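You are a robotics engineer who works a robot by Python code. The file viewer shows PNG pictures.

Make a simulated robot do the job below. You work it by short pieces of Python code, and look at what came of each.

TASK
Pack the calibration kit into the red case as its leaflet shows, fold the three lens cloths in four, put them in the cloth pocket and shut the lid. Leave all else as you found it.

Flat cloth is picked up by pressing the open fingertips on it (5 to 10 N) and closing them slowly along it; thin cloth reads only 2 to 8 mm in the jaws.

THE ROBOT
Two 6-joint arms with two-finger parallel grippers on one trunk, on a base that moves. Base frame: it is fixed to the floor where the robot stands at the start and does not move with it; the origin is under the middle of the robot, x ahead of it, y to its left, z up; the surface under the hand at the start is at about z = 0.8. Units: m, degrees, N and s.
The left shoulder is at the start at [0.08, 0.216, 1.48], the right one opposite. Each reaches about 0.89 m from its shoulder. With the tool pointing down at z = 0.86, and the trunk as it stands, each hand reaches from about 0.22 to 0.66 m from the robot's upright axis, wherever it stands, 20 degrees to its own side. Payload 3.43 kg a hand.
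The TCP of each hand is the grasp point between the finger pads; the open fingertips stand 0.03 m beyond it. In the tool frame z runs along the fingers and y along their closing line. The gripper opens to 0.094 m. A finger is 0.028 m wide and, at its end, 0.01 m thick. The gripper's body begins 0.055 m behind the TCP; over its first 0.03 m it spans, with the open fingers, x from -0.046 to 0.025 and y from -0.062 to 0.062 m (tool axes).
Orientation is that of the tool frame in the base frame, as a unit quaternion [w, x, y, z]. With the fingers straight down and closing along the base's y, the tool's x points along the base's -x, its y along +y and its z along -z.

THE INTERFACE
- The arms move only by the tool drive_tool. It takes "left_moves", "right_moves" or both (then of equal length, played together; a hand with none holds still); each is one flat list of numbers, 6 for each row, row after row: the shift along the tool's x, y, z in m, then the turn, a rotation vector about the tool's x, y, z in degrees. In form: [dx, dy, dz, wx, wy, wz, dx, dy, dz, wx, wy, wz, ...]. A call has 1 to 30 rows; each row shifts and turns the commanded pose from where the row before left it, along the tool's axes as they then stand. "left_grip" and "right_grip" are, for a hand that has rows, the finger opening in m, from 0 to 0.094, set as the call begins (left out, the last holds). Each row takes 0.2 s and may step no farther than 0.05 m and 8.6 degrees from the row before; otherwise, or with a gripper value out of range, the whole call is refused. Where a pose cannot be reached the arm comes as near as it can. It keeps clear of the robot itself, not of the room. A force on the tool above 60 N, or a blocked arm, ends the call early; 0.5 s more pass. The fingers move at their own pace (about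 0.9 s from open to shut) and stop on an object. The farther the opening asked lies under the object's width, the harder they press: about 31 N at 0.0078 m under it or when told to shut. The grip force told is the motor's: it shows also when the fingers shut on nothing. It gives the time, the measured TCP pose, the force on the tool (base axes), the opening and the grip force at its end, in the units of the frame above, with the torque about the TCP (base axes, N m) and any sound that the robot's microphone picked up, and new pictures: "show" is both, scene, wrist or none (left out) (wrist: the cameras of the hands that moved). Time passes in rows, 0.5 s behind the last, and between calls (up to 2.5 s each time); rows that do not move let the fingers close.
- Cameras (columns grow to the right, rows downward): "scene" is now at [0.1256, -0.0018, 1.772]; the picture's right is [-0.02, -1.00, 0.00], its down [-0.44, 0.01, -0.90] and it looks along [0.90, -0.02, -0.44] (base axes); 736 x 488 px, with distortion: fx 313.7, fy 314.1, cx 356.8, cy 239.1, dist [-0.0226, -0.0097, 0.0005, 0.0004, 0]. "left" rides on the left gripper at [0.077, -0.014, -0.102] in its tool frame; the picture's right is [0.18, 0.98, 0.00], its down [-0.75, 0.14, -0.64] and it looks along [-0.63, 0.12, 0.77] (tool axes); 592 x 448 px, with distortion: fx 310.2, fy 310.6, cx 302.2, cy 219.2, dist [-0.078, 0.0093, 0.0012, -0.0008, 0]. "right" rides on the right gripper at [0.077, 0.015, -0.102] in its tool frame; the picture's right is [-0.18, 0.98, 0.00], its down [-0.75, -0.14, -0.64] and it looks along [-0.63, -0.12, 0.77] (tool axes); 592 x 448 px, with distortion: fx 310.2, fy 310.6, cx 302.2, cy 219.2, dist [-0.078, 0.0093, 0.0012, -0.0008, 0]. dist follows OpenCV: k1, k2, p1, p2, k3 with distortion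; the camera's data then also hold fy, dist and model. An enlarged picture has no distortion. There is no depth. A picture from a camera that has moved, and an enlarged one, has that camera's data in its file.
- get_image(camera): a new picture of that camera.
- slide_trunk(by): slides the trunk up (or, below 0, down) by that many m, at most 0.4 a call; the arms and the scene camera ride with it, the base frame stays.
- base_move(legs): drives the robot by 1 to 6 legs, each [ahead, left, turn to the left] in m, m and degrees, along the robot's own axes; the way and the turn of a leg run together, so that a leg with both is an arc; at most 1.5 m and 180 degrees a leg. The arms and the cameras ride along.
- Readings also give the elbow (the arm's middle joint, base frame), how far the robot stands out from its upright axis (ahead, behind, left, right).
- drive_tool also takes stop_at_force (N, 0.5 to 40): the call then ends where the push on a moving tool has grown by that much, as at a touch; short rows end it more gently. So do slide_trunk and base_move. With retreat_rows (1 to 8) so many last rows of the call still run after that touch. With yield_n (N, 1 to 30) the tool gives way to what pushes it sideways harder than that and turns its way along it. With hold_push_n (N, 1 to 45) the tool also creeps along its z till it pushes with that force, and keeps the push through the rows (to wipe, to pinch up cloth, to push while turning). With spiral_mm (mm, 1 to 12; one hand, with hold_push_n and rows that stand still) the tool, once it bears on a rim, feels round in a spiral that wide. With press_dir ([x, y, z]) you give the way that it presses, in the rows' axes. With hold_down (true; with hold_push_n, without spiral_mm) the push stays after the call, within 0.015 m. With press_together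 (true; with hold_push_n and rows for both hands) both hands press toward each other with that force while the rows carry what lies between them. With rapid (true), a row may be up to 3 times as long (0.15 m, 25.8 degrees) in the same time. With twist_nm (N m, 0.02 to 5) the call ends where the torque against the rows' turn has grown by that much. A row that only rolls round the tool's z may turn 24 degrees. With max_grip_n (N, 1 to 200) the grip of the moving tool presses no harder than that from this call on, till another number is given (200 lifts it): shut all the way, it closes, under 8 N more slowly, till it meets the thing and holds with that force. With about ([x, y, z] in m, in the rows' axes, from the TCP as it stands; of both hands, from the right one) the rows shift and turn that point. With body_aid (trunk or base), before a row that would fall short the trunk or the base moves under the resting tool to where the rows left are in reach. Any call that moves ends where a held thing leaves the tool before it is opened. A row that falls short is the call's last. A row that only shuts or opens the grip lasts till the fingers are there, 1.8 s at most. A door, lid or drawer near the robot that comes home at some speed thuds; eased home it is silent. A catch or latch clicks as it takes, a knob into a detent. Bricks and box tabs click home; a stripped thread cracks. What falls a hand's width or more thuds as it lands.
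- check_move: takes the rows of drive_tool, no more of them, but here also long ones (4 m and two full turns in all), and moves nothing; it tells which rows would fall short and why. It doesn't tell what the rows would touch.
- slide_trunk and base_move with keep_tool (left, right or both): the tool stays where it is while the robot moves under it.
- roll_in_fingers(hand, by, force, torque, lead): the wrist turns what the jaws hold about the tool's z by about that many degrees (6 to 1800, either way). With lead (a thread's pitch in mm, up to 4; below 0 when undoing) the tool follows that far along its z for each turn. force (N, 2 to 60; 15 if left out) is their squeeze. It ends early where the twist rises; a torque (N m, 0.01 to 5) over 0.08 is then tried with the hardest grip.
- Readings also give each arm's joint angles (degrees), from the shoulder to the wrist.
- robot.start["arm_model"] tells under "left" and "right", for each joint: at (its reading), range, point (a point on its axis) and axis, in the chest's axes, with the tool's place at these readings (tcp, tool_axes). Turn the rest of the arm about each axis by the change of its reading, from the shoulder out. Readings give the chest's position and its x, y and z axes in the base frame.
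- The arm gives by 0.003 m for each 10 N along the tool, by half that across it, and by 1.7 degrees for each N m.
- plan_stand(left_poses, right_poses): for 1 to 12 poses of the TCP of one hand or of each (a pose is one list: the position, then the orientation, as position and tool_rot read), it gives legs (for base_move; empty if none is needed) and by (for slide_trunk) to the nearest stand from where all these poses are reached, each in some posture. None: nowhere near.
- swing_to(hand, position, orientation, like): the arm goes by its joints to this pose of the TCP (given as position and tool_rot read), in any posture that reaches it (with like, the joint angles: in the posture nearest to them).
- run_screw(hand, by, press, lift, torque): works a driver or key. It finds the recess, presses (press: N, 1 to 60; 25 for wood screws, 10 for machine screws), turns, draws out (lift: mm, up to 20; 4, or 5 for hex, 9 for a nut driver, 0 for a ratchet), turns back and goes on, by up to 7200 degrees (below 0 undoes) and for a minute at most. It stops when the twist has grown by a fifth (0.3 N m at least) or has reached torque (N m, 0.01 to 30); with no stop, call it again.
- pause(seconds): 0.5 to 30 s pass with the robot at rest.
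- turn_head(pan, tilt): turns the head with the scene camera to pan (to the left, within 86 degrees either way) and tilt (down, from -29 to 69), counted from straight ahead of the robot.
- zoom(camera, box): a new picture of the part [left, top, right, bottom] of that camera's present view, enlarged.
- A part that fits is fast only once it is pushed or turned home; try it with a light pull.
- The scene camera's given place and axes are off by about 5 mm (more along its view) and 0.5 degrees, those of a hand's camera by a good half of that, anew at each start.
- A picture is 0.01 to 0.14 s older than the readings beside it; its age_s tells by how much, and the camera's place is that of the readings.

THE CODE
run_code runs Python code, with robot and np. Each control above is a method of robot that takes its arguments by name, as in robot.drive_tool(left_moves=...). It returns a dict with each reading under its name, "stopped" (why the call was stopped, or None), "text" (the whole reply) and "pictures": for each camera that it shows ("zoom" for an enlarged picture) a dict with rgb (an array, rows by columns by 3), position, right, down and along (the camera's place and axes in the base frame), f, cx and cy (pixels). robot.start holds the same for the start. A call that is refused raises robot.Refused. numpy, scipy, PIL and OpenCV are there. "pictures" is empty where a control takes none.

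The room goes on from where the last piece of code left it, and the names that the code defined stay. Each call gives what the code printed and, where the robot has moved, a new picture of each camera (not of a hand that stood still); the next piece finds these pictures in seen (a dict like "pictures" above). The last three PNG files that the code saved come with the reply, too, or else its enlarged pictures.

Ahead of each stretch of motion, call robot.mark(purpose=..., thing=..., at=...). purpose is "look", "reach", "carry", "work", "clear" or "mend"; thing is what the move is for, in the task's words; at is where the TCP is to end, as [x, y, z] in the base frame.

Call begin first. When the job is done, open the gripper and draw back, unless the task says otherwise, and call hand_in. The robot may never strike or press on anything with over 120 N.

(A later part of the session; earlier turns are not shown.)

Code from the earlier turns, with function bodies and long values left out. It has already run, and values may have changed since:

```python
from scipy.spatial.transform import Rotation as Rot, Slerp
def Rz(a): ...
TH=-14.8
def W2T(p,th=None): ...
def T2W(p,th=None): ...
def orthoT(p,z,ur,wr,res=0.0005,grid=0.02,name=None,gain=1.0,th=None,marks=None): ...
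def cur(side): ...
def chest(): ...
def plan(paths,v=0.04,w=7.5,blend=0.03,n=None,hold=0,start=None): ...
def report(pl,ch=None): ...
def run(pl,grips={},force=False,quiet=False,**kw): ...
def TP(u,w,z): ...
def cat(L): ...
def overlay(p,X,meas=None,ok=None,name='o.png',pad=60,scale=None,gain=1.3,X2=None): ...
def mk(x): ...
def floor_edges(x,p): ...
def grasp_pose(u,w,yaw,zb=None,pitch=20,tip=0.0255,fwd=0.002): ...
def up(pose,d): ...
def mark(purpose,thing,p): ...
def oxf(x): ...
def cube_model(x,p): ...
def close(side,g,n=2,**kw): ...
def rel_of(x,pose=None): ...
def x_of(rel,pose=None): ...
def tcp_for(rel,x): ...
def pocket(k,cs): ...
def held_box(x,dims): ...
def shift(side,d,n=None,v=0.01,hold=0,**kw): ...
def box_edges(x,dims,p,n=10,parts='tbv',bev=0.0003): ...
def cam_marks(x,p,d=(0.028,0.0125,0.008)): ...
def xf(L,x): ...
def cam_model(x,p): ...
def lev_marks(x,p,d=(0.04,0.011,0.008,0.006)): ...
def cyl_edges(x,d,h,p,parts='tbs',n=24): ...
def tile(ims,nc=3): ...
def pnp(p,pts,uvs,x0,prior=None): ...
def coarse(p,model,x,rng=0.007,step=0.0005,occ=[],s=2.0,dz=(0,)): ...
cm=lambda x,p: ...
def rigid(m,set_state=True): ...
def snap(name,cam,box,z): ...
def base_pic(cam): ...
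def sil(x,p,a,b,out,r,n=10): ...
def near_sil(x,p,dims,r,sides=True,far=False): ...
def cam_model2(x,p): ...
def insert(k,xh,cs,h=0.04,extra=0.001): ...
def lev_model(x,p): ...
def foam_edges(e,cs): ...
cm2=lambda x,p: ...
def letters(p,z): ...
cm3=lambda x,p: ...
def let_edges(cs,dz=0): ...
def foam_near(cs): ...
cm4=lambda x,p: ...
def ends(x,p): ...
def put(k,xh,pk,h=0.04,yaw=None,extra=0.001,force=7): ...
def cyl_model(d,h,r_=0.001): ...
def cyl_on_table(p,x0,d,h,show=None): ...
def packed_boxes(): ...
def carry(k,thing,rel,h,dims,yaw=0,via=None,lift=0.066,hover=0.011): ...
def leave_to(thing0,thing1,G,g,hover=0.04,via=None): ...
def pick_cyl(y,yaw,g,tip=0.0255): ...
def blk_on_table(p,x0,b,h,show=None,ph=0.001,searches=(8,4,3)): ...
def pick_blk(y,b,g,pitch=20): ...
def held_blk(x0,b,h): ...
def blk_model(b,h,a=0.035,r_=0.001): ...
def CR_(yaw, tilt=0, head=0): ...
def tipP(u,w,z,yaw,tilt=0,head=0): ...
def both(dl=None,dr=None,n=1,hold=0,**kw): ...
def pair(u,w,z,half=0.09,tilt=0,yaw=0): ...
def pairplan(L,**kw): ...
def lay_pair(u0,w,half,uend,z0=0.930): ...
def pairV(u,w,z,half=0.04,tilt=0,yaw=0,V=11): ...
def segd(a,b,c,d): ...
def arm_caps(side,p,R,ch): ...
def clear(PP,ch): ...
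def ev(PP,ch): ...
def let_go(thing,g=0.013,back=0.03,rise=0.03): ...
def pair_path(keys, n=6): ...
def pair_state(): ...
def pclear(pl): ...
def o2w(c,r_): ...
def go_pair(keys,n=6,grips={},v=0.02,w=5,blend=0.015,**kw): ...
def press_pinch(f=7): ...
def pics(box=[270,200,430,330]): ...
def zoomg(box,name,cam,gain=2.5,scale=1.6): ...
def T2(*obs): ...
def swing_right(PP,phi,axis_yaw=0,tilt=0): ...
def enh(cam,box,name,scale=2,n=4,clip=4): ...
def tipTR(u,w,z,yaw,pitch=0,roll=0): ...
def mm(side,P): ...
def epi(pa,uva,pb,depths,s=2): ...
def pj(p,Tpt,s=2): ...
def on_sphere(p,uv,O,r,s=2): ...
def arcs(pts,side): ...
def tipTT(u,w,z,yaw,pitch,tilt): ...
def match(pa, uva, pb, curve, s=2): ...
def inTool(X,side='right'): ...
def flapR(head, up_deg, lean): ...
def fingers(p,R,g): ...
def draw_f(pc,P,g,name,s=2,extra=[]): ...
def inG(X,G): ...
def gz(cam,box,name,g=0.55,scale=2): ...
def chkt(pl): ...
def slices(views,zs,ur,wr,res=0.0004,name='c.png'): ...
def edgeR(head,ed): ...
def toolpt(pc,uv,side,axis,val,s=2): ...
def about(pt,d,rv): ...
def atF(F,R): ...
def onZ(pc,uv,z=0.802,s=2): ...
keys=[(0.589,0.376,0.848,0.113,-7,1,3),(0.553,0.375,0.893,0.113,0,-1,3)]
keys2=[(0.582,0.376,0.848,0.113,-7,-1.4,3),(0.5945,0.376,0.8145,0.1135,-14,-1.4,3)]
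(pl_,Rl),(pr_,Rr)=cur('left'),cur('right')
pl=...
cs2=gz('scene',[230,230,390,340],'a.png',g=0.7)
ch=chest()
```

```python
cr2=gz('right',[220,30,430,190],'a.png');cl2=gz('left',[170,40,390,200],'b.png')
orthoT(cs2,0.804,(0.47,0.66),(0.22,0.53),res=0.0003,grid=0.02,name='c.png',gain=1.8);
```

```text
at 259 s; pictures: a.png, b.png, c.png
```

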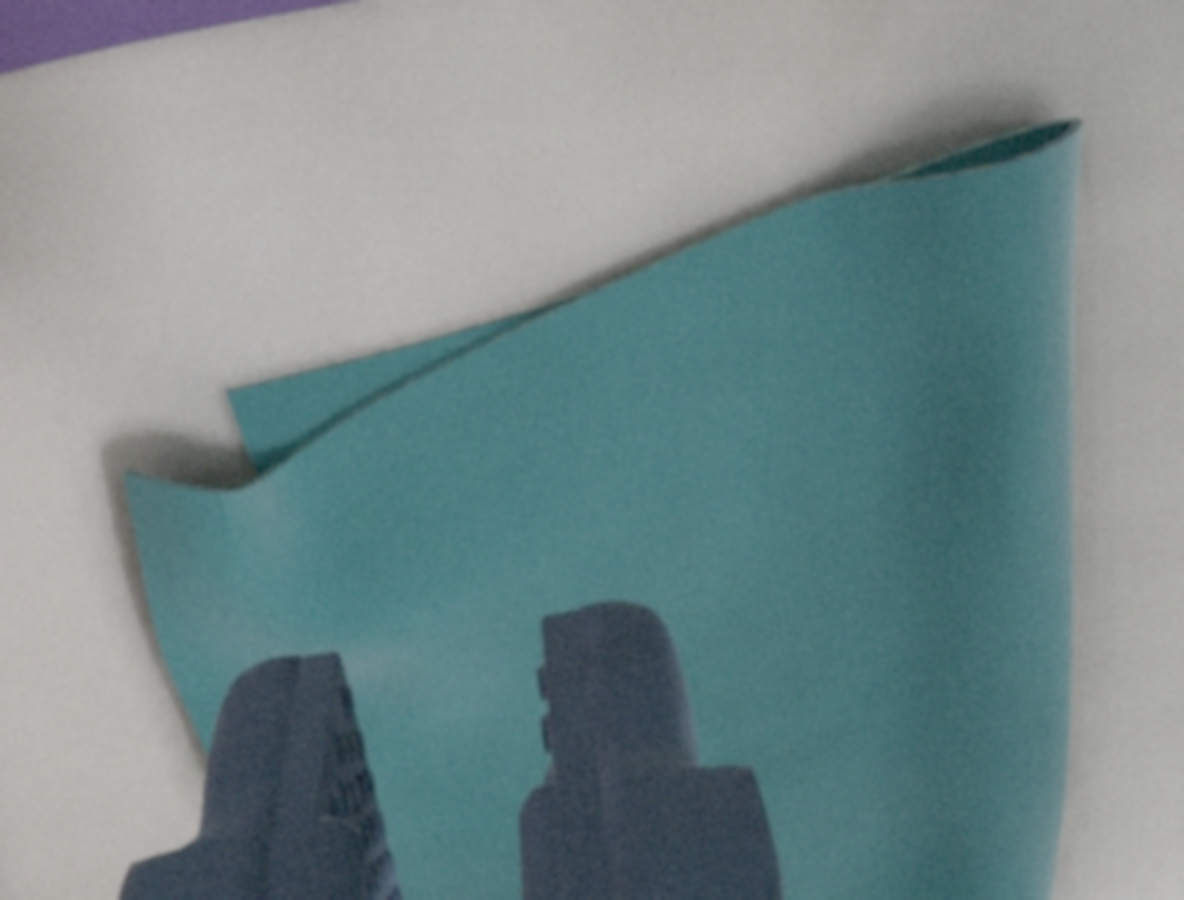

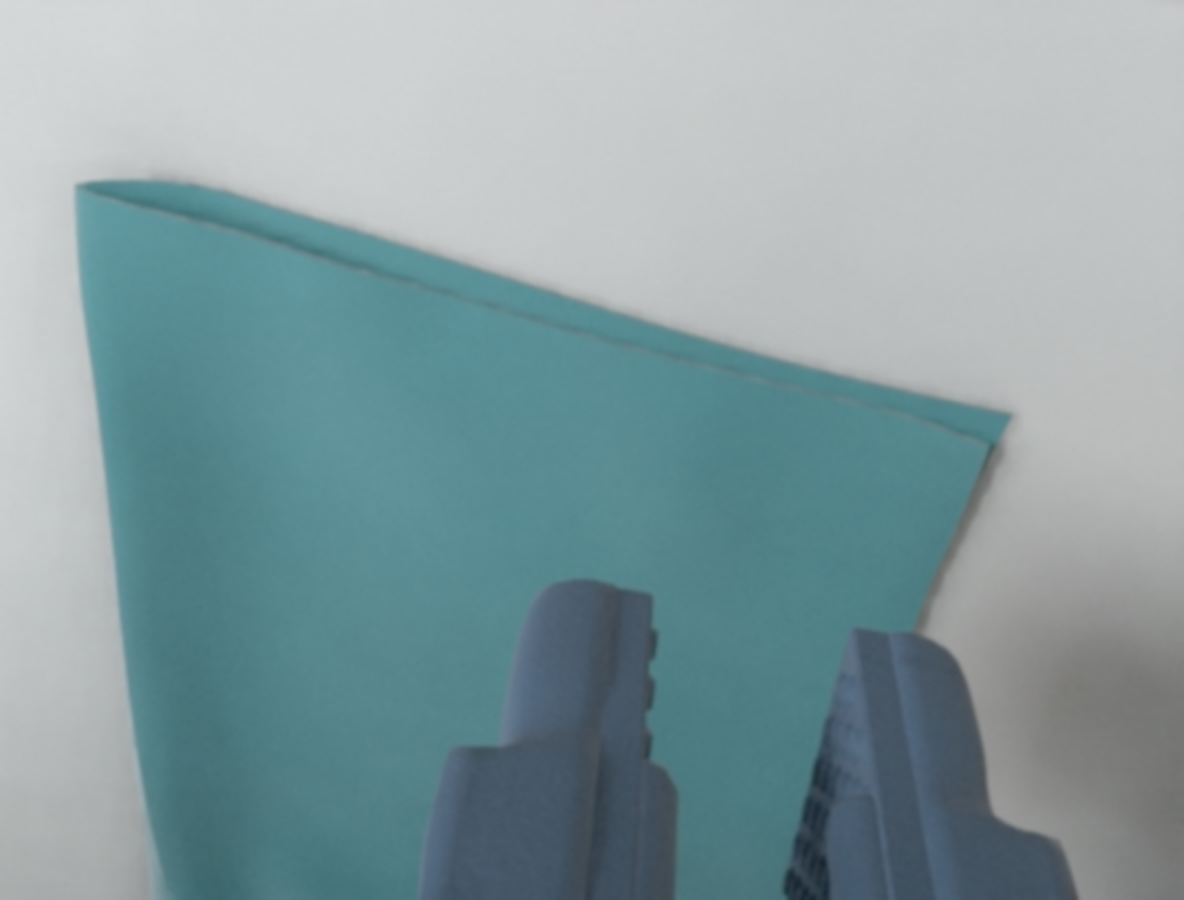

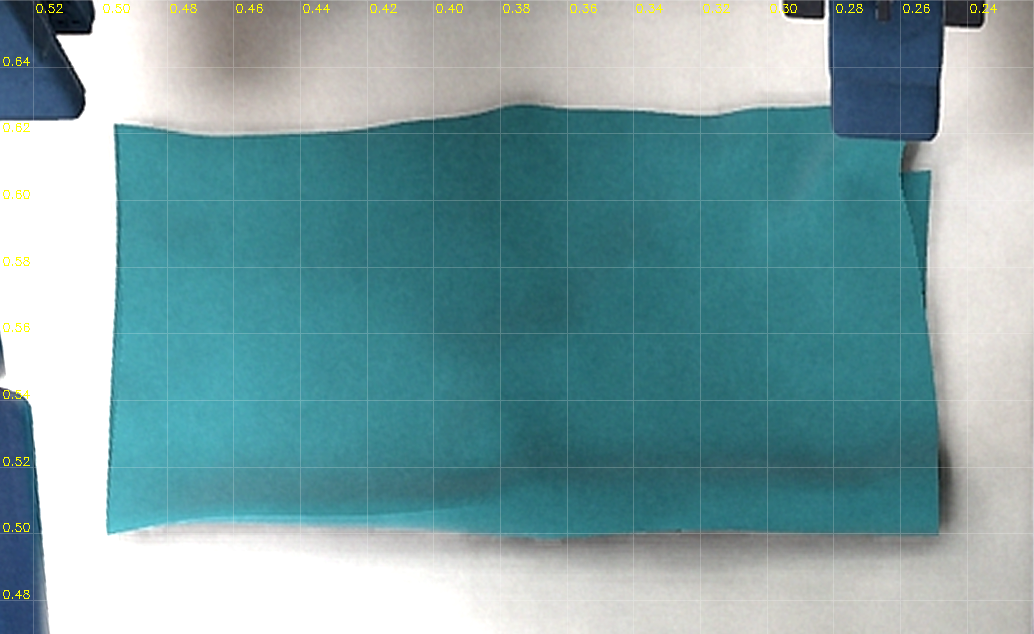

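```python
def pairW(u,w,z,half,tilt,yaw,VL,VR):
    return [pairV(u,w,z,half,tilt,yaw,VL)[0],pairV(u,w,z,half,tilt,yaw,VR)[1]]
def pw_state():
    (a,Ra),(b,Rb)=cur('left'),cur('right');s=pair_state()
    za=Rz(-TH-s[5])@Ra[:,2];zb=Rz(-TH-s[5])@Rb[:,2]
    return [s[0],s[1],s[2],s[3],np.degrees((np.arctan2(za[0],-za[2])+np.arctan2(zb[0],-zb[2]))/2),s[5],np.degrees(np.arcsin(-za[1])),np.degrees(np.arcsin(zb[1]))]
def pw_plan(keys,n=6,**kw):
    K=np.array([pw_state()]+list(keys),float);L=[]
    for a,b in zip(K[:-1],K[1:]):
        for t in np.arange(1,n+1)/n: L.append(pairW(*(a+(b-a)*t)))
    return pairplan(L,**kw)
def blockgap(PP):
    # gap between the two grippers' -x blocks and bodies (sampled boxes)
    def pts(P):
        p,R=P;Q=[[x,y,z] for x in(-0.047,) for y in np.linspace(-0.02,0.02,5) for z in np.linspace(-0.12,-0.078,8)]+[[-0.026,y,z] for y in np.linspace(-0.062,0.062,9) for z in(-0.055,-0.085)]
        return p+np.array(Q)@R.T
    A,B=pts(PP[0]),pts(PP[1]);return np.linalg.norm(A[:,None]-B[None],axis=2).min()
print(np.round(pw_state(),3))
keys=[(0.585,0.375,0.876,0.088,-5,32,6,3),(0.562,0.374,0.852,0.052,0,76,12,3),(0.5585,0.374,0.822,0.0405,0,90,13.5,2)]
pl=pw_plan(keys,v=0.025,w=7,blend=0.015,hold=1);pclear(pl);report(pl);print(chkt(pl)[:150])
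print([round(blockgap(P)*1000) for P in zip(pl['left'],pl['right'])])
print(clear(pairW(0.5585,0.374,0.803,0.0405,0,90,13.5,2),chest()),clear(pairV(0.5,0.40,0.803,0.041,0,90,7.5),chest()))
```

```text
[  0.606   0.376   0.883   0.115 -14.168  -1.254   2.718   2.967]
arm clearance 0.02 wr-fo row 14
left 16 rows; min margin 2.3 at 0 [   9.    8.    0.   91.    2. -113.  -95.] max stretch 0.530 end [-17. -20.   0. 109.  -4. -75.  18.]
right 16 rows; min margin 10.3 at 0 [ -30.   20.    0.   74.    9. -105.  -60.] max stretch 0.644 end [ -45.   28.    0.   52.    1.  -82. -135.]
every row is in reach
[142, 133, 124, 114, 105, 96, 87, 78, 69, 60, 51, 42, 33, 22, 18, 18]
(np.float64(0.023071650230085318), 'wr-fo') (np.float64(0.02722129274767051), 'wr-fo')
at 259 s; pictures: scene
```

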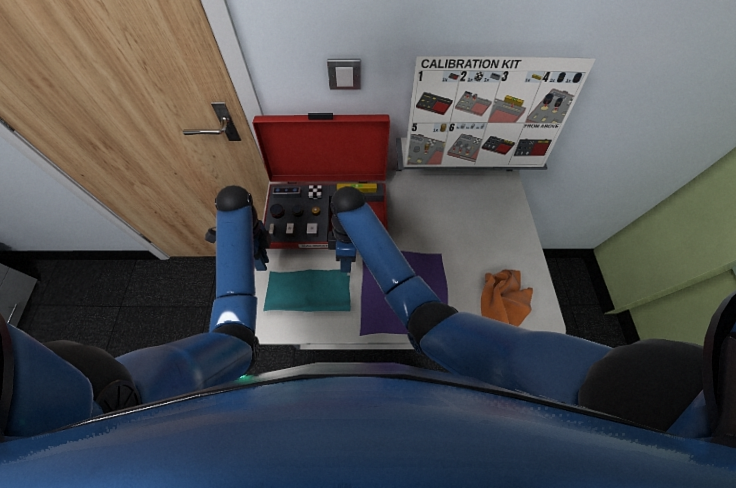

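```python
mark('reach','teal lens cloth',pl['right'][-1][0])
r=run(pl,grips={'left':0.04,'right':0.04})
print(np.round(pw_state(),4))
```

```text
left 16 rows; min margin 2.3 at 0 [   9.    8.    0.   91.    2. -113.  -95.] max stretch 0.530 end [-17. -20.   0. 109.  -4. -75.  18.]
right 16 rows; min margin 10.3 at 0 [ -30.   20.    0.   74.    9. -105.  -60.] max stretch 0.644 end [ -45.   28.    0.   52.    1.  -82. -135.]
t 261.9 stopped: None
left T [0.5106 0.3741 0.8513] yaw -0.2 pitch 13.7 roll -0.4 F [0.7, 0.8, 2.3] Tq [-0.1, 0.32, -0.17] w 0.0398 gf 0.0 q [-17.2, -20.6, 0.0, 108.9, -3.8, -75.1, 17.6]
right T [0.5998 0.3745 0.8521] yaw -179.9 pitch 2.3 roll 0.3 F [1.0, -1.0, -0.7] Tq [0.07, 0.26, 0.0] w 0.0398 gf 0.1 q [-45.5, 28.6, 0.0, 51.3, 1.4, -81.7, -134.9]
base [0.2221, 0.1743, -14.9] chest [0.2209, 0.1753, 1.4494] out [0.54, 0.38, 0.35, 0.35]
  > left joints allow a turn about the tool's z of: [170.0, -140.0]
  > right joints allow a turn about the tool's z of: [300.0, -30.0]
[ 0.5582  0.3742  0.8221  0.0405 -0.4055 90.3425 13.7245  2.2734]
at 262 s; pictures: scene, right, left
```

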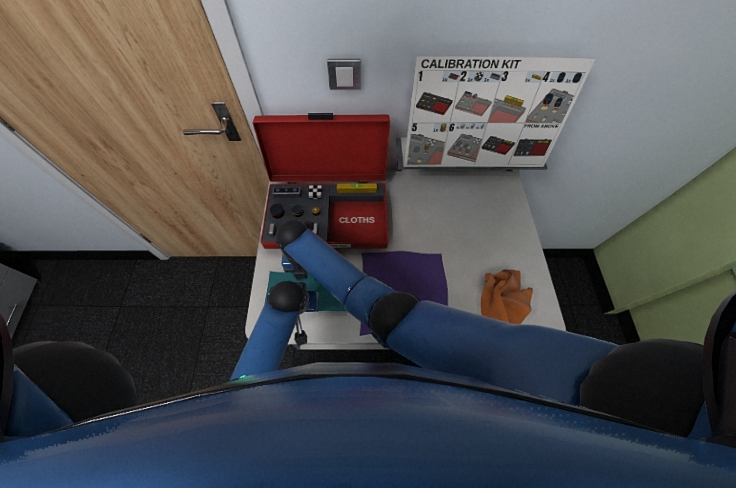

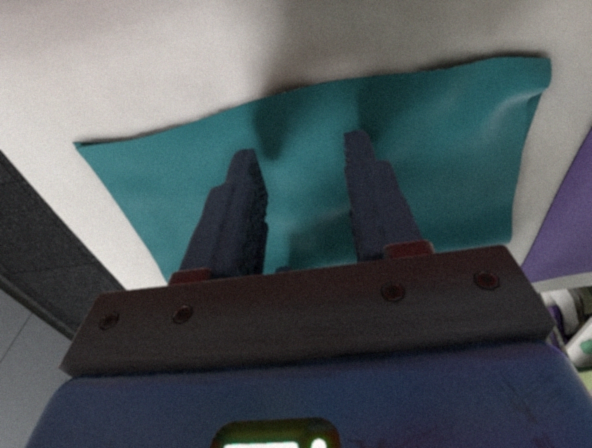

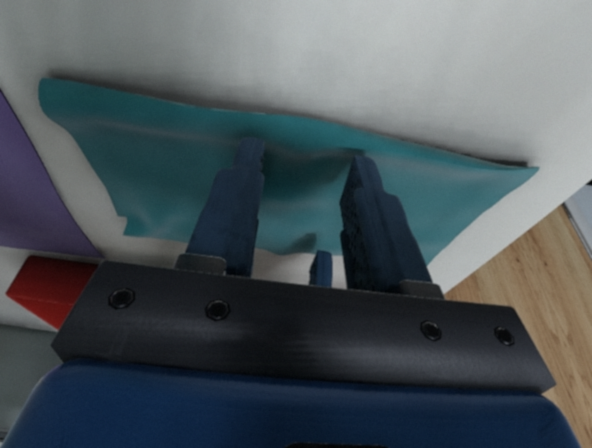

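```python
mark('work','teal lens cloth',TP(0.599,0.374,0.832))
r=both([0,0,-0.016],[0,0,-0.019],n=3)
press_pinch(7)
cr2=gz('right',[200,60,400,220],'a.png');cl2=gz('left',[200,60,400,220],'b.png')
```

```text
press [-0.9, 1.3, 8.3] [0.3, -0.9, 6.5] [ 0.5586  0.3741  0.8038  0.0403 -0.2396 90.512   7.7371]
t 266.7 stopped: None
left T [0.5118 0.3732 0.8342] yaw -0.2 pitch 13.7 roll -0.2 F [1.3, 0.6, 8.0] Tq [-0.05, 0.26, -0.08] w 0.0026 gf 28.2 q [-17.3, -19.7, 0.0, 105.0, -4.0, -72.3, 18.0]
right T [0.5998 0.3747 0.8327] yaw -179.9 pitch 2.1 roll -0.2 F [-0.3, -0.3, 6.1] Tq [0.11, 0.15, 0.01] w 0.0046 gf 28.5 q [-45.3, 30.3, 0.0, 44.7, 1.7, -76.4, -135.2]
base [0.2221, 0.1743, -14.9] chest [0.2193, 0.1754, 1.4495] out [0.54, 0.38, 0.35, 0.35]
  > left joints allow a turn about the tool's z of: [170.0, -140.0]
  > right joints allow a turn about the tool's z of: [300.0, -30.0]
at 267 s; pictures: scene, right, left, a.png, b.png
```

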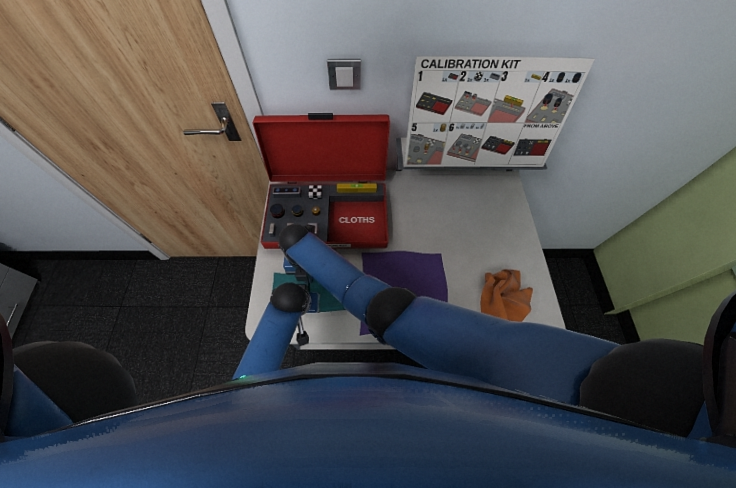

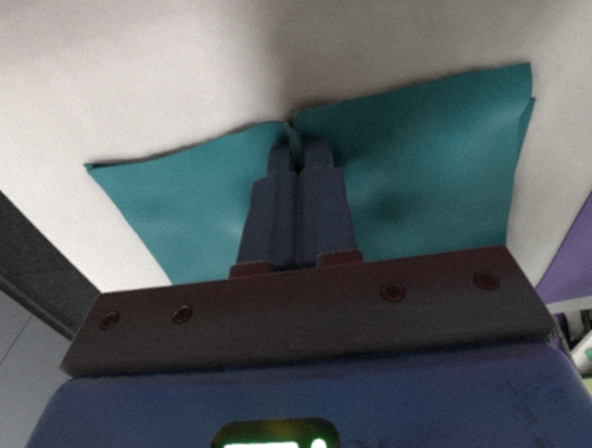

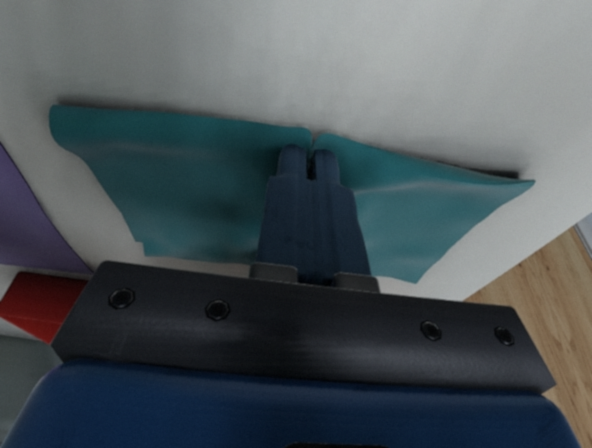

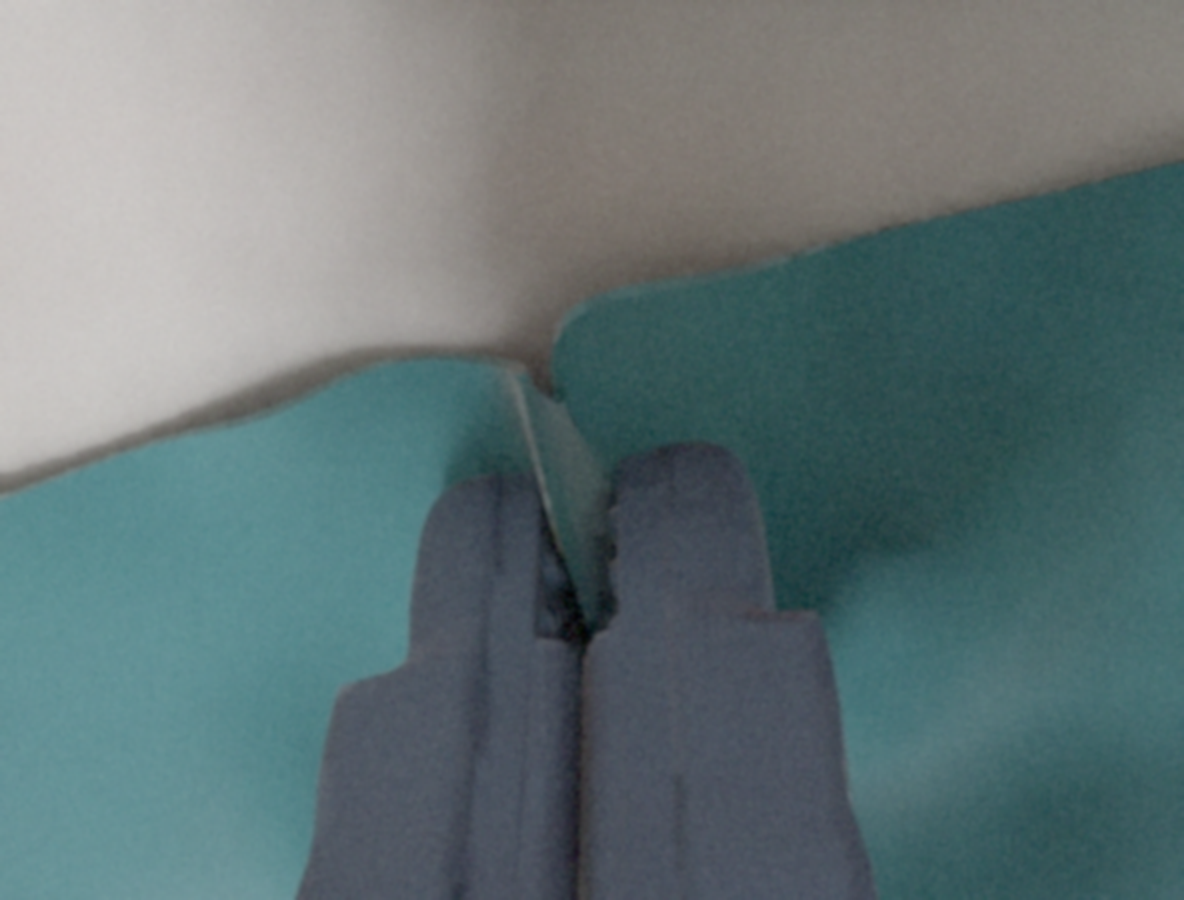

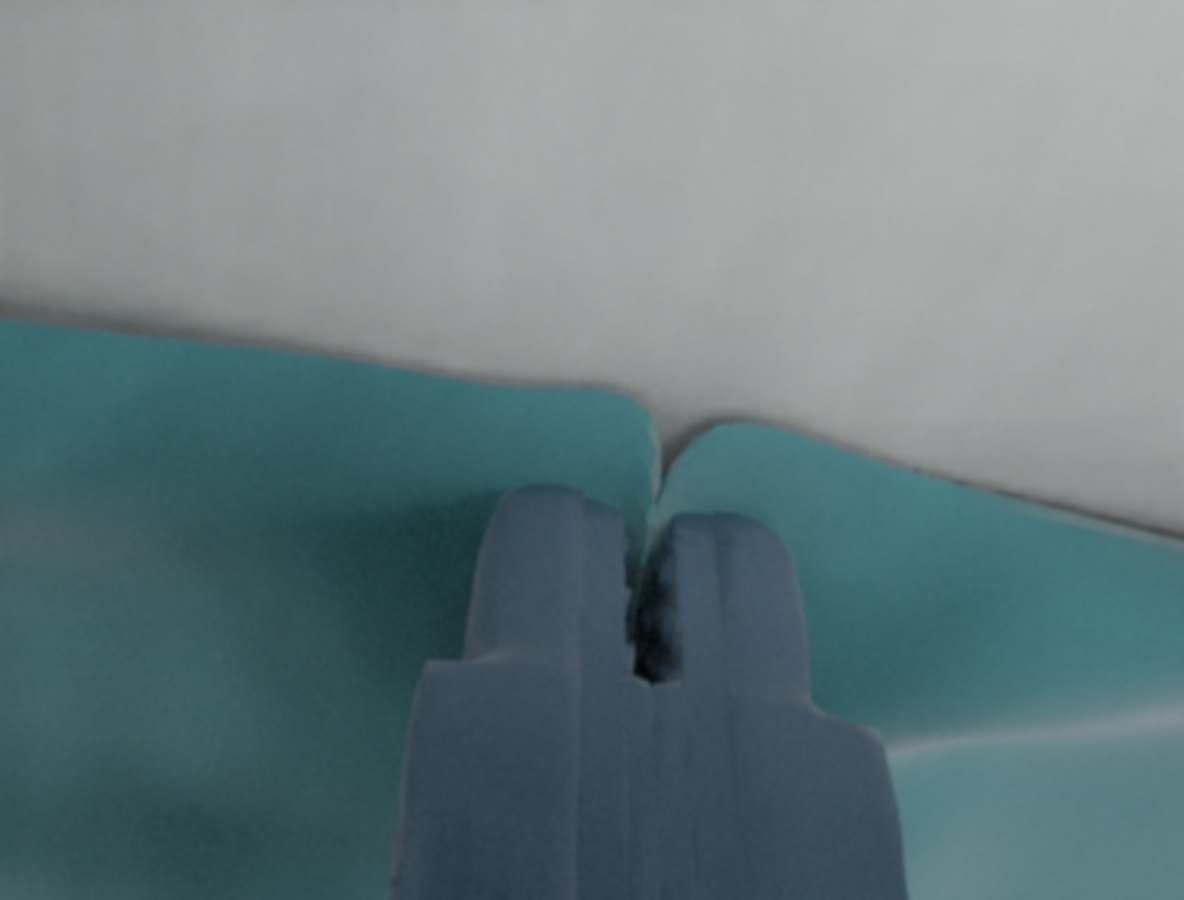

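```python
s0=pw_state();print(np.round(s0,3))
keys=[(0.56,0.372,0.90,0.040,0,90,13.5,2),(0.575,0.355,0.955,0.040,0,80,13.5,2),(0.62,0.30,0.982,0.040,3,52,13.5,2),(0.74,0.24,0.985,0.040,10,15,13.5,2),(0.832,0.231,0.968,0.040,14,0,13.5,2)]
pl=pw_plan(keys,v=0.02,w=5,blend=0.025,hold=3);pclear(pl);report(pl);print(chkt(pl)[:250])
print([round(blockgap(P)*1000) for P in zip(pl['left'],pl['right'])])
```

```text
[ 0.559  0.374  0.804  0.04  -0.062 91.288 13.577  2.011]
arm clearance 0.013 wr-fo row 5
left 30 rows; min margin 9.3 at 13 [ -17.   -3.    0.  122.    2. -106.  -22.] max stretch 0.601 end [-12.  32.   0.  69.  10. -85. -79.]
right 30 rows; min margin 4.5 at 13 [ -33.   22.    0.   90.    3. -110. -110.] max stretch 0.651 end [-18.  35.   0.  66.  -2. -87. -72.]
every row is in reach
[17, 17, 17, 17, 16, 15, 14, 12, 10, 10, 9, 8, 7, 4, 3, 5, 4, 3, 2, 3, 5, 9, 13, 15, 16, 16, 17, 17, 17, 17]
at 267 s; pictures: scene
```

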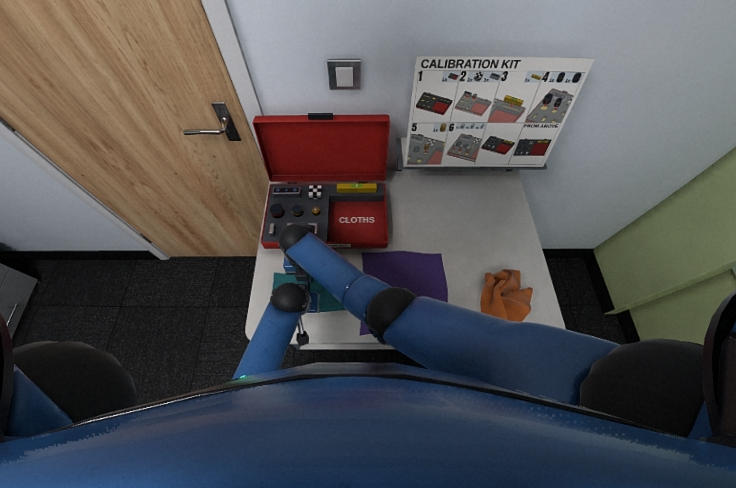

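```python
from scipy.ndimage import gaussian_filter1d
def sync_plan(keys,fn=None,start=None,v=0.02,w=5,smooth=0.012,hold=0,ease=True):
    fn=fn or pairW
    K=np.array([pw_state() if start is None else start]+list(keys),float)
    def cost(a,b):
        A,B=fn(*a),fn(*b)
        return max(max(np.linalg.norm(x[0]-y[0])/v,np.degrees(Rot.from_matrix(x[1].T@y[1]).magnitude())/w) for x,y in zip(A,B))
    seg=[sum(cost(a+(b-a)*t,a+(b-a)*(t+0.25)) for t in(0,.25,.5,.75)) for a,b in zip(K[:-1],K[1:])]
    S=np.r_[0,np.cumsum(seg)];N=600;s=np.linspace(0,S[-1],N)
    D=np.c_[[np.interp(s,S,K[:,i]) for i in range(K.shape[1])]].T
    sg=smooth/v/(S[-1]/N)
    if sg>0.5:
        m=min(N-1,int(4*sg)+1);E=np.r_[2*D[0]-D[m:0:-1],D,2*D[-1]-D[-2:-m-2:-1]]
        D=gaussian_filter1d(E,sg,axis=0)[m:m+N]
    n=int(np.ceil(S[-1]))+(1 if ease else 0)
    st=np.ones(n)
    if ease and n>2: st[0]=st[-1]=0.5
    t=np.cumsum(st)/st.sum()
    rows=[np.array([np.interp(x*(N-1),np.arange(N),D[:,i]) for i in range(K.shape[1])]) for x in t]
    rows[-1]=K[-1]
    PP=[fn(*r_) for r_ in rows]+[fn(*K[-1])]*hold
    return {'left':[p[0] for p in PP],'right':[p[1] for p in PP]}
def vet(pl):
    pclear(pl);report(pl);print(chkt(pl)[:250]);print('block gap',min(round(blockgap(P)*1000) for P in zip(pl['left'],pl['right'])))
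pl=sync_plan(keys,v=0.021,w=5.5,hold=3);vet(pl)
for (a,Ra),(b,Rb) in list(zip(pl['left'],pl['right']))[:-3]: print(W2T(a+0.03*Ra[:,2]).round(3),W2T(b+0.03*Rb[:,2]).round(3))
```

```text
arm clearance 0.014 wr-fo row 4
left 29 rows; min margin 9.4 at 13 [ -17.   -2.    0.  122.    2. -106.  -24.] max stretch 0.601 end [-12.  32.   0.  69.  10. -85. -79.]
right 29 rows; min margin 4.5 at 12 [ -32.   22.    0.   90.    3. -110. -110.] max stretch 0.651 end [-18.  35.   0.  66.  -2. -87. -72.]
every row is in reach
block gap 17
[0.519 0.373 0.814] [0.599 0.375 0.814]
[0.519 0.373 0.835] [0.599 0.374 0.835]
[0.519 0.373 0.856] [0.599 0.373 0.856]
[0.52  0.372 0.876] [0.6   0.373 0.876]
[0.521 0.372 0.897] [0.601 0.371 0.897]
[0.524 0.369 0.916] [0.604 0.365 0.916]
[0.53  0.366 0.934] [0.609 0.357 0.934]
[0.536 0.362 0.95 ] [0.614 0.348 0.95 ]
[0.544 0.356 0.959] [0.621 0.336 0.959]
[0.554 0.349 0.965] [0.629 0.322 0.965]
[0.564 0.342 0.97 ] [0.636 0.308 0.97 ]
[0.574 0.335 0.975] [0.643 0.294 0.975]
[0.586 0.327 0.98 ] [0.65 0.28 0.98]
[0.601 0.321 0.982] [0.661 0.268 0.982]
[0.62  0.315 0.983] [0.675 0.257 0.983]
[0.64  0.309 0.983] [0.689 0.246 0.983]
[0.66  0.303 0.984] [0.703 0.236 0.984]
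[0.68  0.296 0.984] [0.717 0.226 0.984]
[0.7   0.289 0.984] [0.73  0.216 0.984]
[0.72  0.283 0.985] [0.744 0.206 0.985]
[0.74  0.278 0.983] [0.759 0.201 0.983]
[0.76  0.277 0.98 ] [0.775 0.198 0.98 ]
[0.781 0.275 0.976] [0.791 0.196 0.976]
[0.801 0.274 0.973] [0.808 0.194 0.973]
[0.822 0.272 0.97 ] [0.824 0.192 0.97 ]
[0.832 0.271 0.968] [0.832 0.191 0.968]
at 267 s; pictures: scene
```

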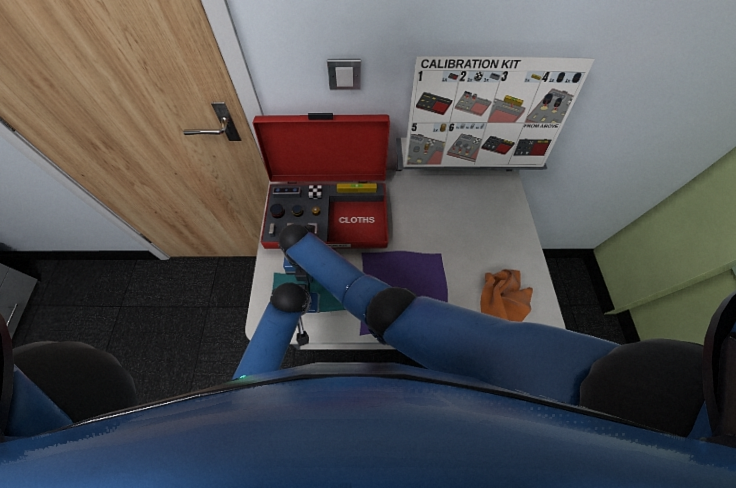

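```python
keys=[(0.56,0.372,0.85,0.040,0,90,13.5,2),(0.562,0.37,0.905,0.040,0,85,13.5,2),(0.577,0.353,0.957,0.040,0,76,13.5,2),(0.62,0.30,0.982,0.040,3,52,13.5,2),(0.74,0.24,0.985,0.040,10,15,13.5,2),(0.828,0.231,0.968,0.040,14,0,13.5,2)]
pl=sync_plan(keys,v=0.021,w=5.5,hold=3);vet(pl)
mark('carry','teal lens cloth',pl['right'][-1][0])
r=run(pl)
cr2=gz('right',[150,0,450,230],'a.png');cl2=gz('left',[150,0,450,230],'b.png');cs2=gz('scene',[310,160,400,255],'c.png',g=0.7)
```

```text
arm clearance 0.017 wr-fo row 2
left 28 rows; min margin 9.3 at 12 [ -17.   -3.    0.  122.    2. -106.  -22.] max stretch 0.598 end [-12.  31.   0.  71.  10. -86. -79.]
right 28 rows; min margin 4.6 at 11 [ -33.   22.    0.   90.    3. -110. -111.] max stretch 0.651 end [-18.  34.   0.  67.  -2. -87. -72.]
every row is in reach
block gap 17
left 28 rows; min margin 9.3 at 12 [ -17.   -3.    0.  122.    2. -106.  -22.] max stretch 0.598 end [-12.  31.   0.  71.  10. -86. -79.]
right 28 rows; min margin 4.6 at 11 [ -33.   22.    0.   90.    3. -110. -111.] max stretch 0.651 end [-18.  34.   0.  67.  -2. -87. -72.]
t 273.2 stopped: None
left T [0.8216 0.2785 0.9927] yaw -89.8 pitch 13.1 roll 13.8 F [1.3, -0.9, 0.1] Tq [-0.03, 0.43, -0.18] w 0.0024 gf 27.6 q [-12.4, 31.1, 0.0, 70.6, 10.2, -85.4, -78.5]
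right T [0.8201 0.1897 0.9949] yaw 90.0 pitch 1.5 roll -13.7 F [1.8, 0.8, -2.6] Tq [-0.01, 0.26, -0.05] w 0.0044 gf 27.8 q [-18.4, 33.7, 0.0, 67.5, -2.8, -87.7, -72.1]
base [0.2221, 0.1743, -14.9] chest [0.2212, 0.1751, 1.4494] out [0.69, 0.38, 0.35, 0.35]
  > left joints allow a turn about the tool's z of: [90.0, -140.0]
  > right joints allow a turn about the tool's z of: [240.0, -100.0]
at 274 s; pictures: scene, right, left, a.png, b.png, c.png
```

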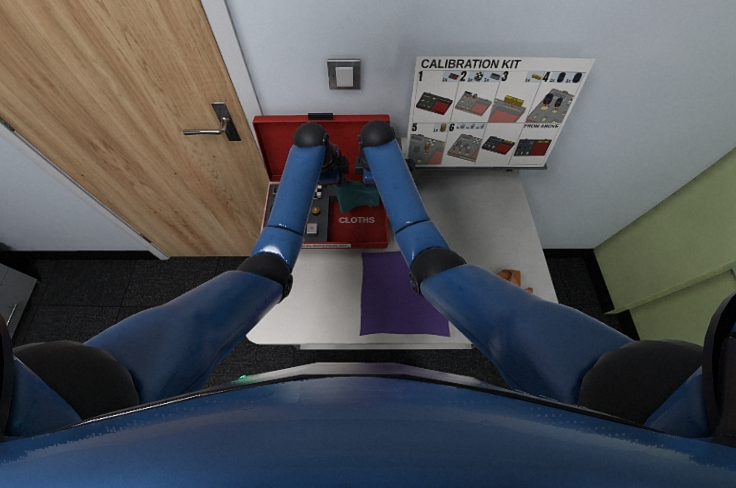

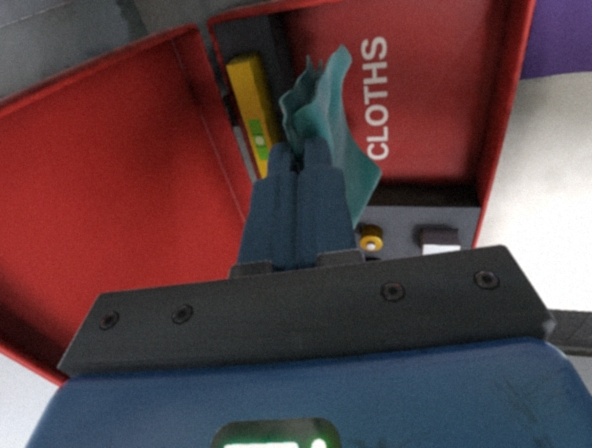

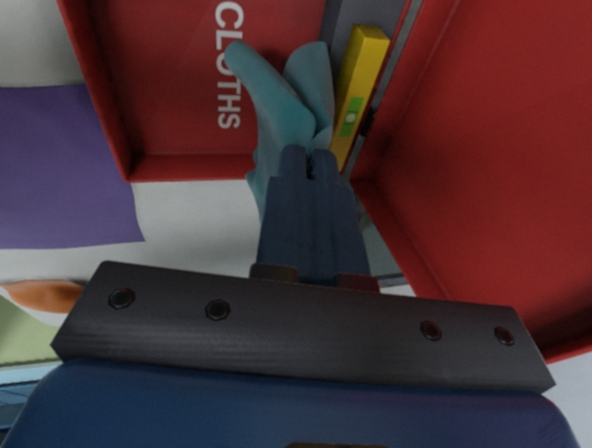

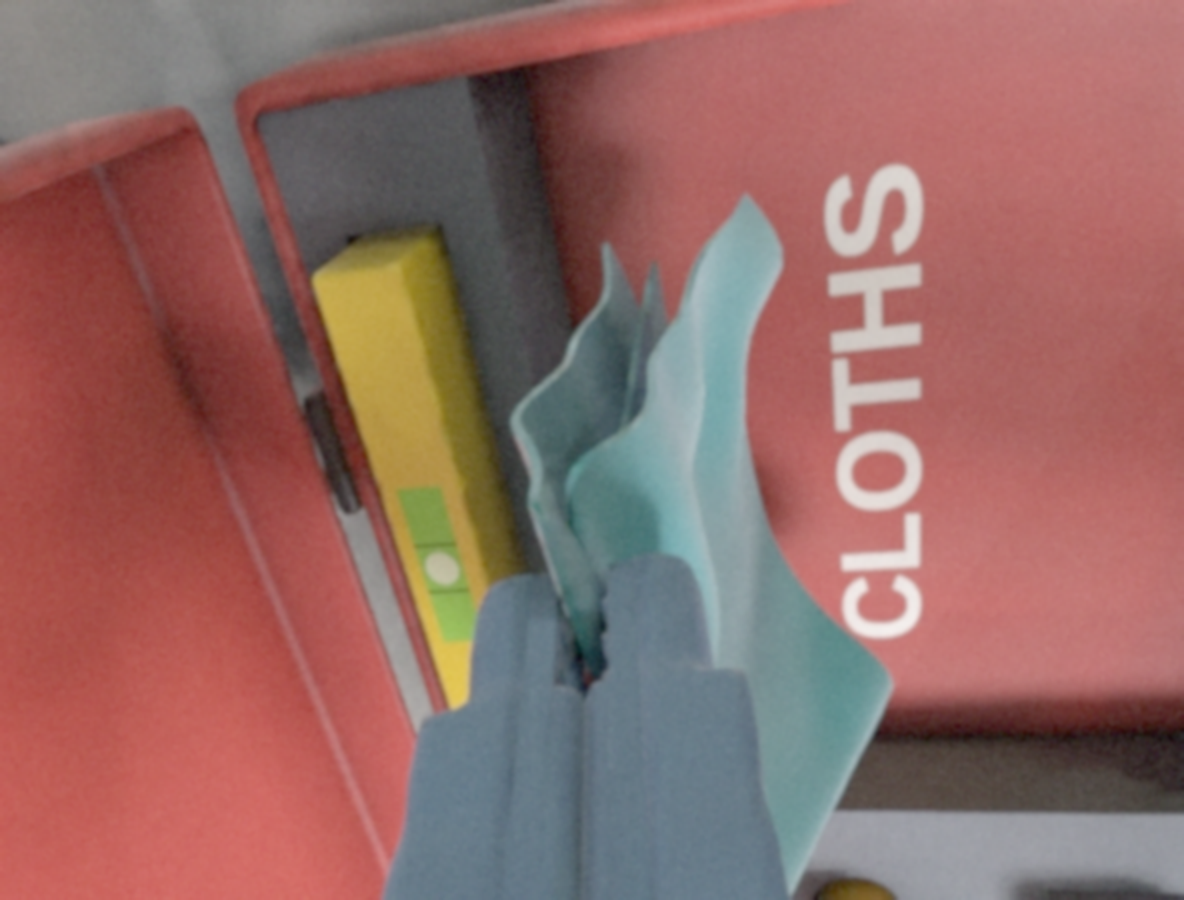

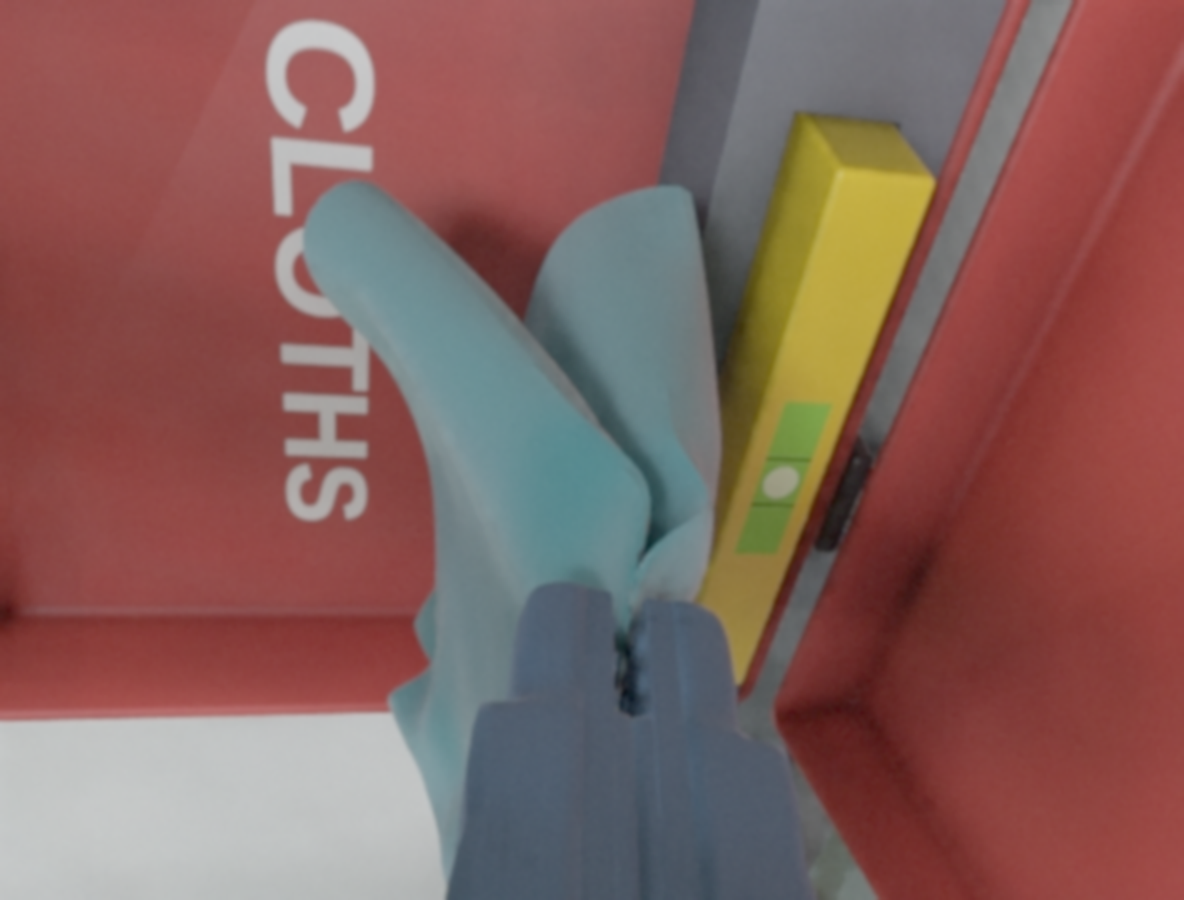

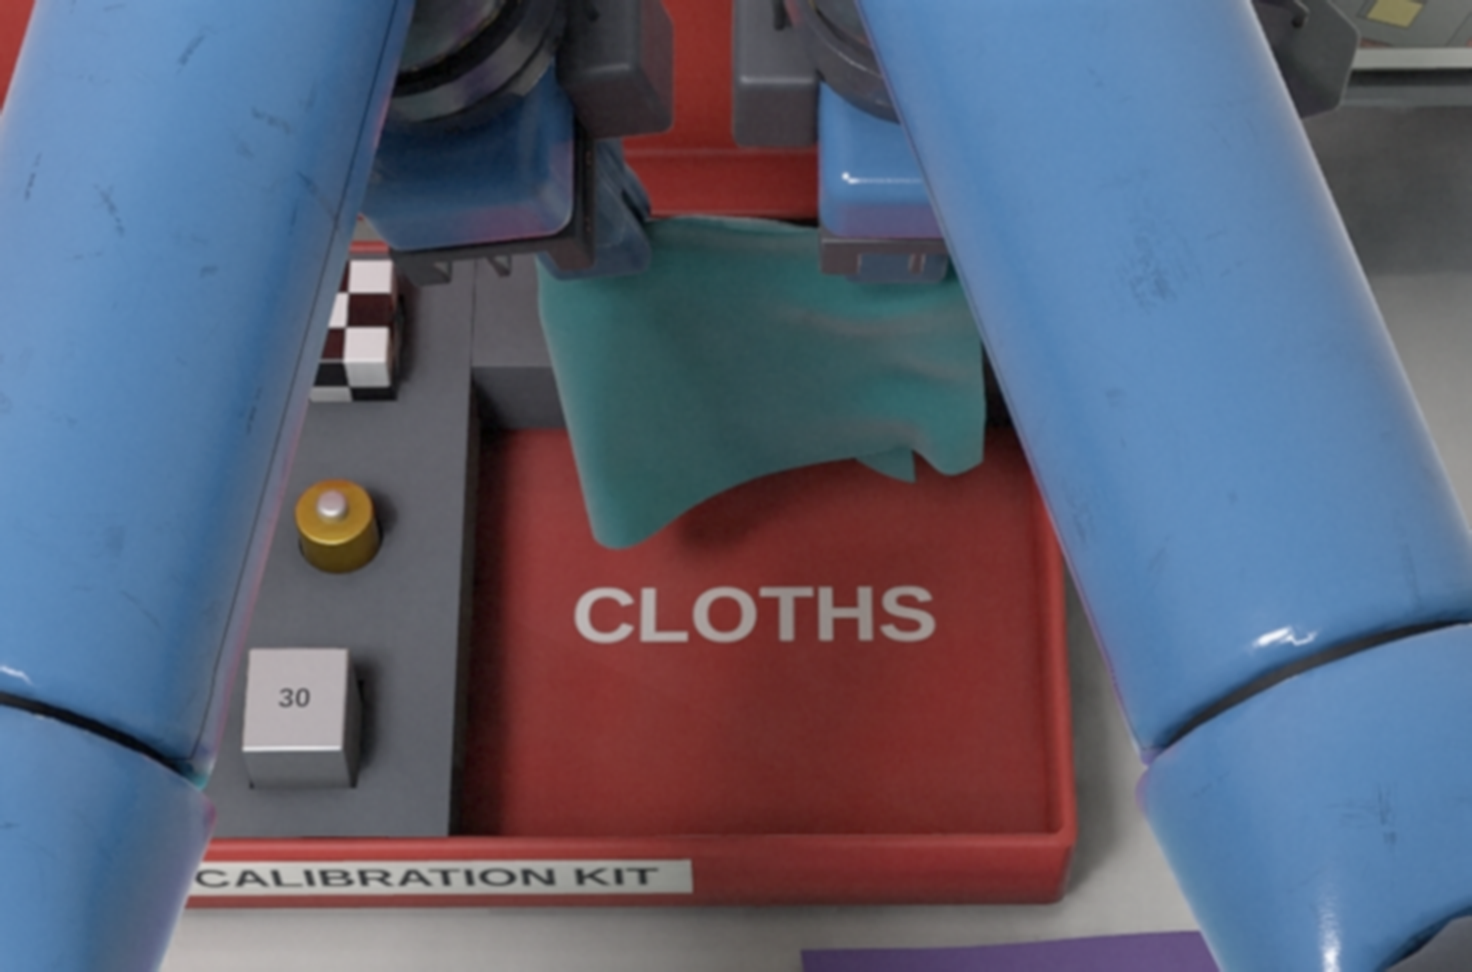

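```python
print('near tube',T2((cl2,(345,184),2),(cs2,(612,548),2)),T2((cr2,(892,683),2),(cs2,(612,548),2)))
print('K1',T2((cr2,(745,195),2),(cs2,(982,462),2)),T2((cr2,(745,195),2),(cl2,(390,695),2)))
for uv in((655,265),(606,243)): print(uv,T2((cr2,uv,2),(cs2,(913,482),2)),T2((cr2,uv,2),(cl2,(415,625),2)))
for z in(0.86,0.87): print([onZ(cl2,q,z) for q in((680,187),(560,230))],onZ(cr2,(606,243),z))
```

```text
near tube (array([0.8035, 0.2754, 0.8409]), array([1.1, 1.1])) (array([0.7979, 0.2736, 0.8501]), array([0.8, 0.8]))
K1 (array([0.82  , 0.1601, 0.8648]), array([0.2, 0.2])) (array([0.8169, 0.1614, 0.8596]), array([4., 4.]))
(655, 265) (array([0.8484, 0.1808, 0.8143]), array([2.7, 2.7])) (array([0.8304, 0.1738, 0.8497]), array([10.8, 10.8]))
(606, 243) (array([0.8651, 0.1801, 0.7903]), array([3.5, 3.5])) (array([0.8352, 0.1698, 0.8477]), array([15.4, 15.4]))
[array([0.8594, 0.2897, 0.86  ]), array([0.839 , 0.2806, 0.86  ])] [0.8477 0.166  0.86  ]
[array([0.8559, 0.294 , 0.87  ]), array([0.8365, 0.2853, 0.87  ])] [0.8449 0.1635 0.87  ]
at 274 s; pictures: none, as the robot has not moved
```

```python
keys=[(0.83,0.233,0.94,0.040,14,0,13.5,2),(0.864,0.233,0.927,0.040,14,0,13.5,2)]
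pl=sync_plan(keys,v=0.014,w=5.5,hold=1,smooth=0.006);vet(pl)
mark('carry','teal lens cloth',TP(0.733,0.193,0.848))
r=run(pl)
cr2=gz('right',[150,0,450,230],'a.png');cl2=gz('left',[150,0,450,230],'b.png');cs2=gz('scene',[310,160,400,255],'c.png',g=0.7)
```

```text
arm clearance 0.03 wr-wr row 0
left 7 rows; min margin 30.5 at 0 [-12.  31.   0.  69.  10. -85. -79.] max stretch 0.646 end [-11.  38.   0.  51.  11. -73. -82.]
right 7 rows; min margin 28.8 at 0 [-18.  34.   0.  66.  -3. -86. -71.] max stretch 0.655 end [-17.  42.   0.  46.  -2. -74. -73.]
every row is in reach
block gap 16
left 7 rows; min margin 30.5 at 0 [-12.  31.   0.  69.  10. -85. -79.] max stretch 0.646 end [-11.  38.   0.  51.  11. -73. -82.]
right 7 rows; min margin 28.8 at 0 [-18.  34.   0.  66.  -3. -86. -71.] max stretch 0.655 end [-17.  42.   0.  46.  -2. -74. -73.]
t 275.2 stopped: None
left T [0.8571 0.2802 0.956 ] yaw -90.2 pitch 13.6 roll 14.1 F [1.0, -0.4, 0.1] Tq [-0.09, 0.34, -0.08] w 0.0024 gf 27.3 q [-11.3, 38.2, 0.0, 51.6, 11.5, -73.5, -82.3]
right T [0.8567 0.1914 0.9559] yaw 89.6 pitch 2.0 roll -13.9 F [0.8, 0.2, -2.3] Tq [0.05, 0.25, 0.04] w 0.0044 gf 27.0 q [-17.3, 41.8, 0.0, 46.1, -2.3, -74.0, -72.3]
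base [0.2221, 0.1743, -14.9] chest [0.2211, 0.1752, 1.4494] out [0.72, 0.38, 0.35, 0.35]
  > left joints allow a turn about the tool's z of: [90.0, -140.0]
  > right joints allow a turn about the tool's z of: [240.0, -100.0]
at 275 s; pictures: scene, right, left, a.png, b.png, c.png
```

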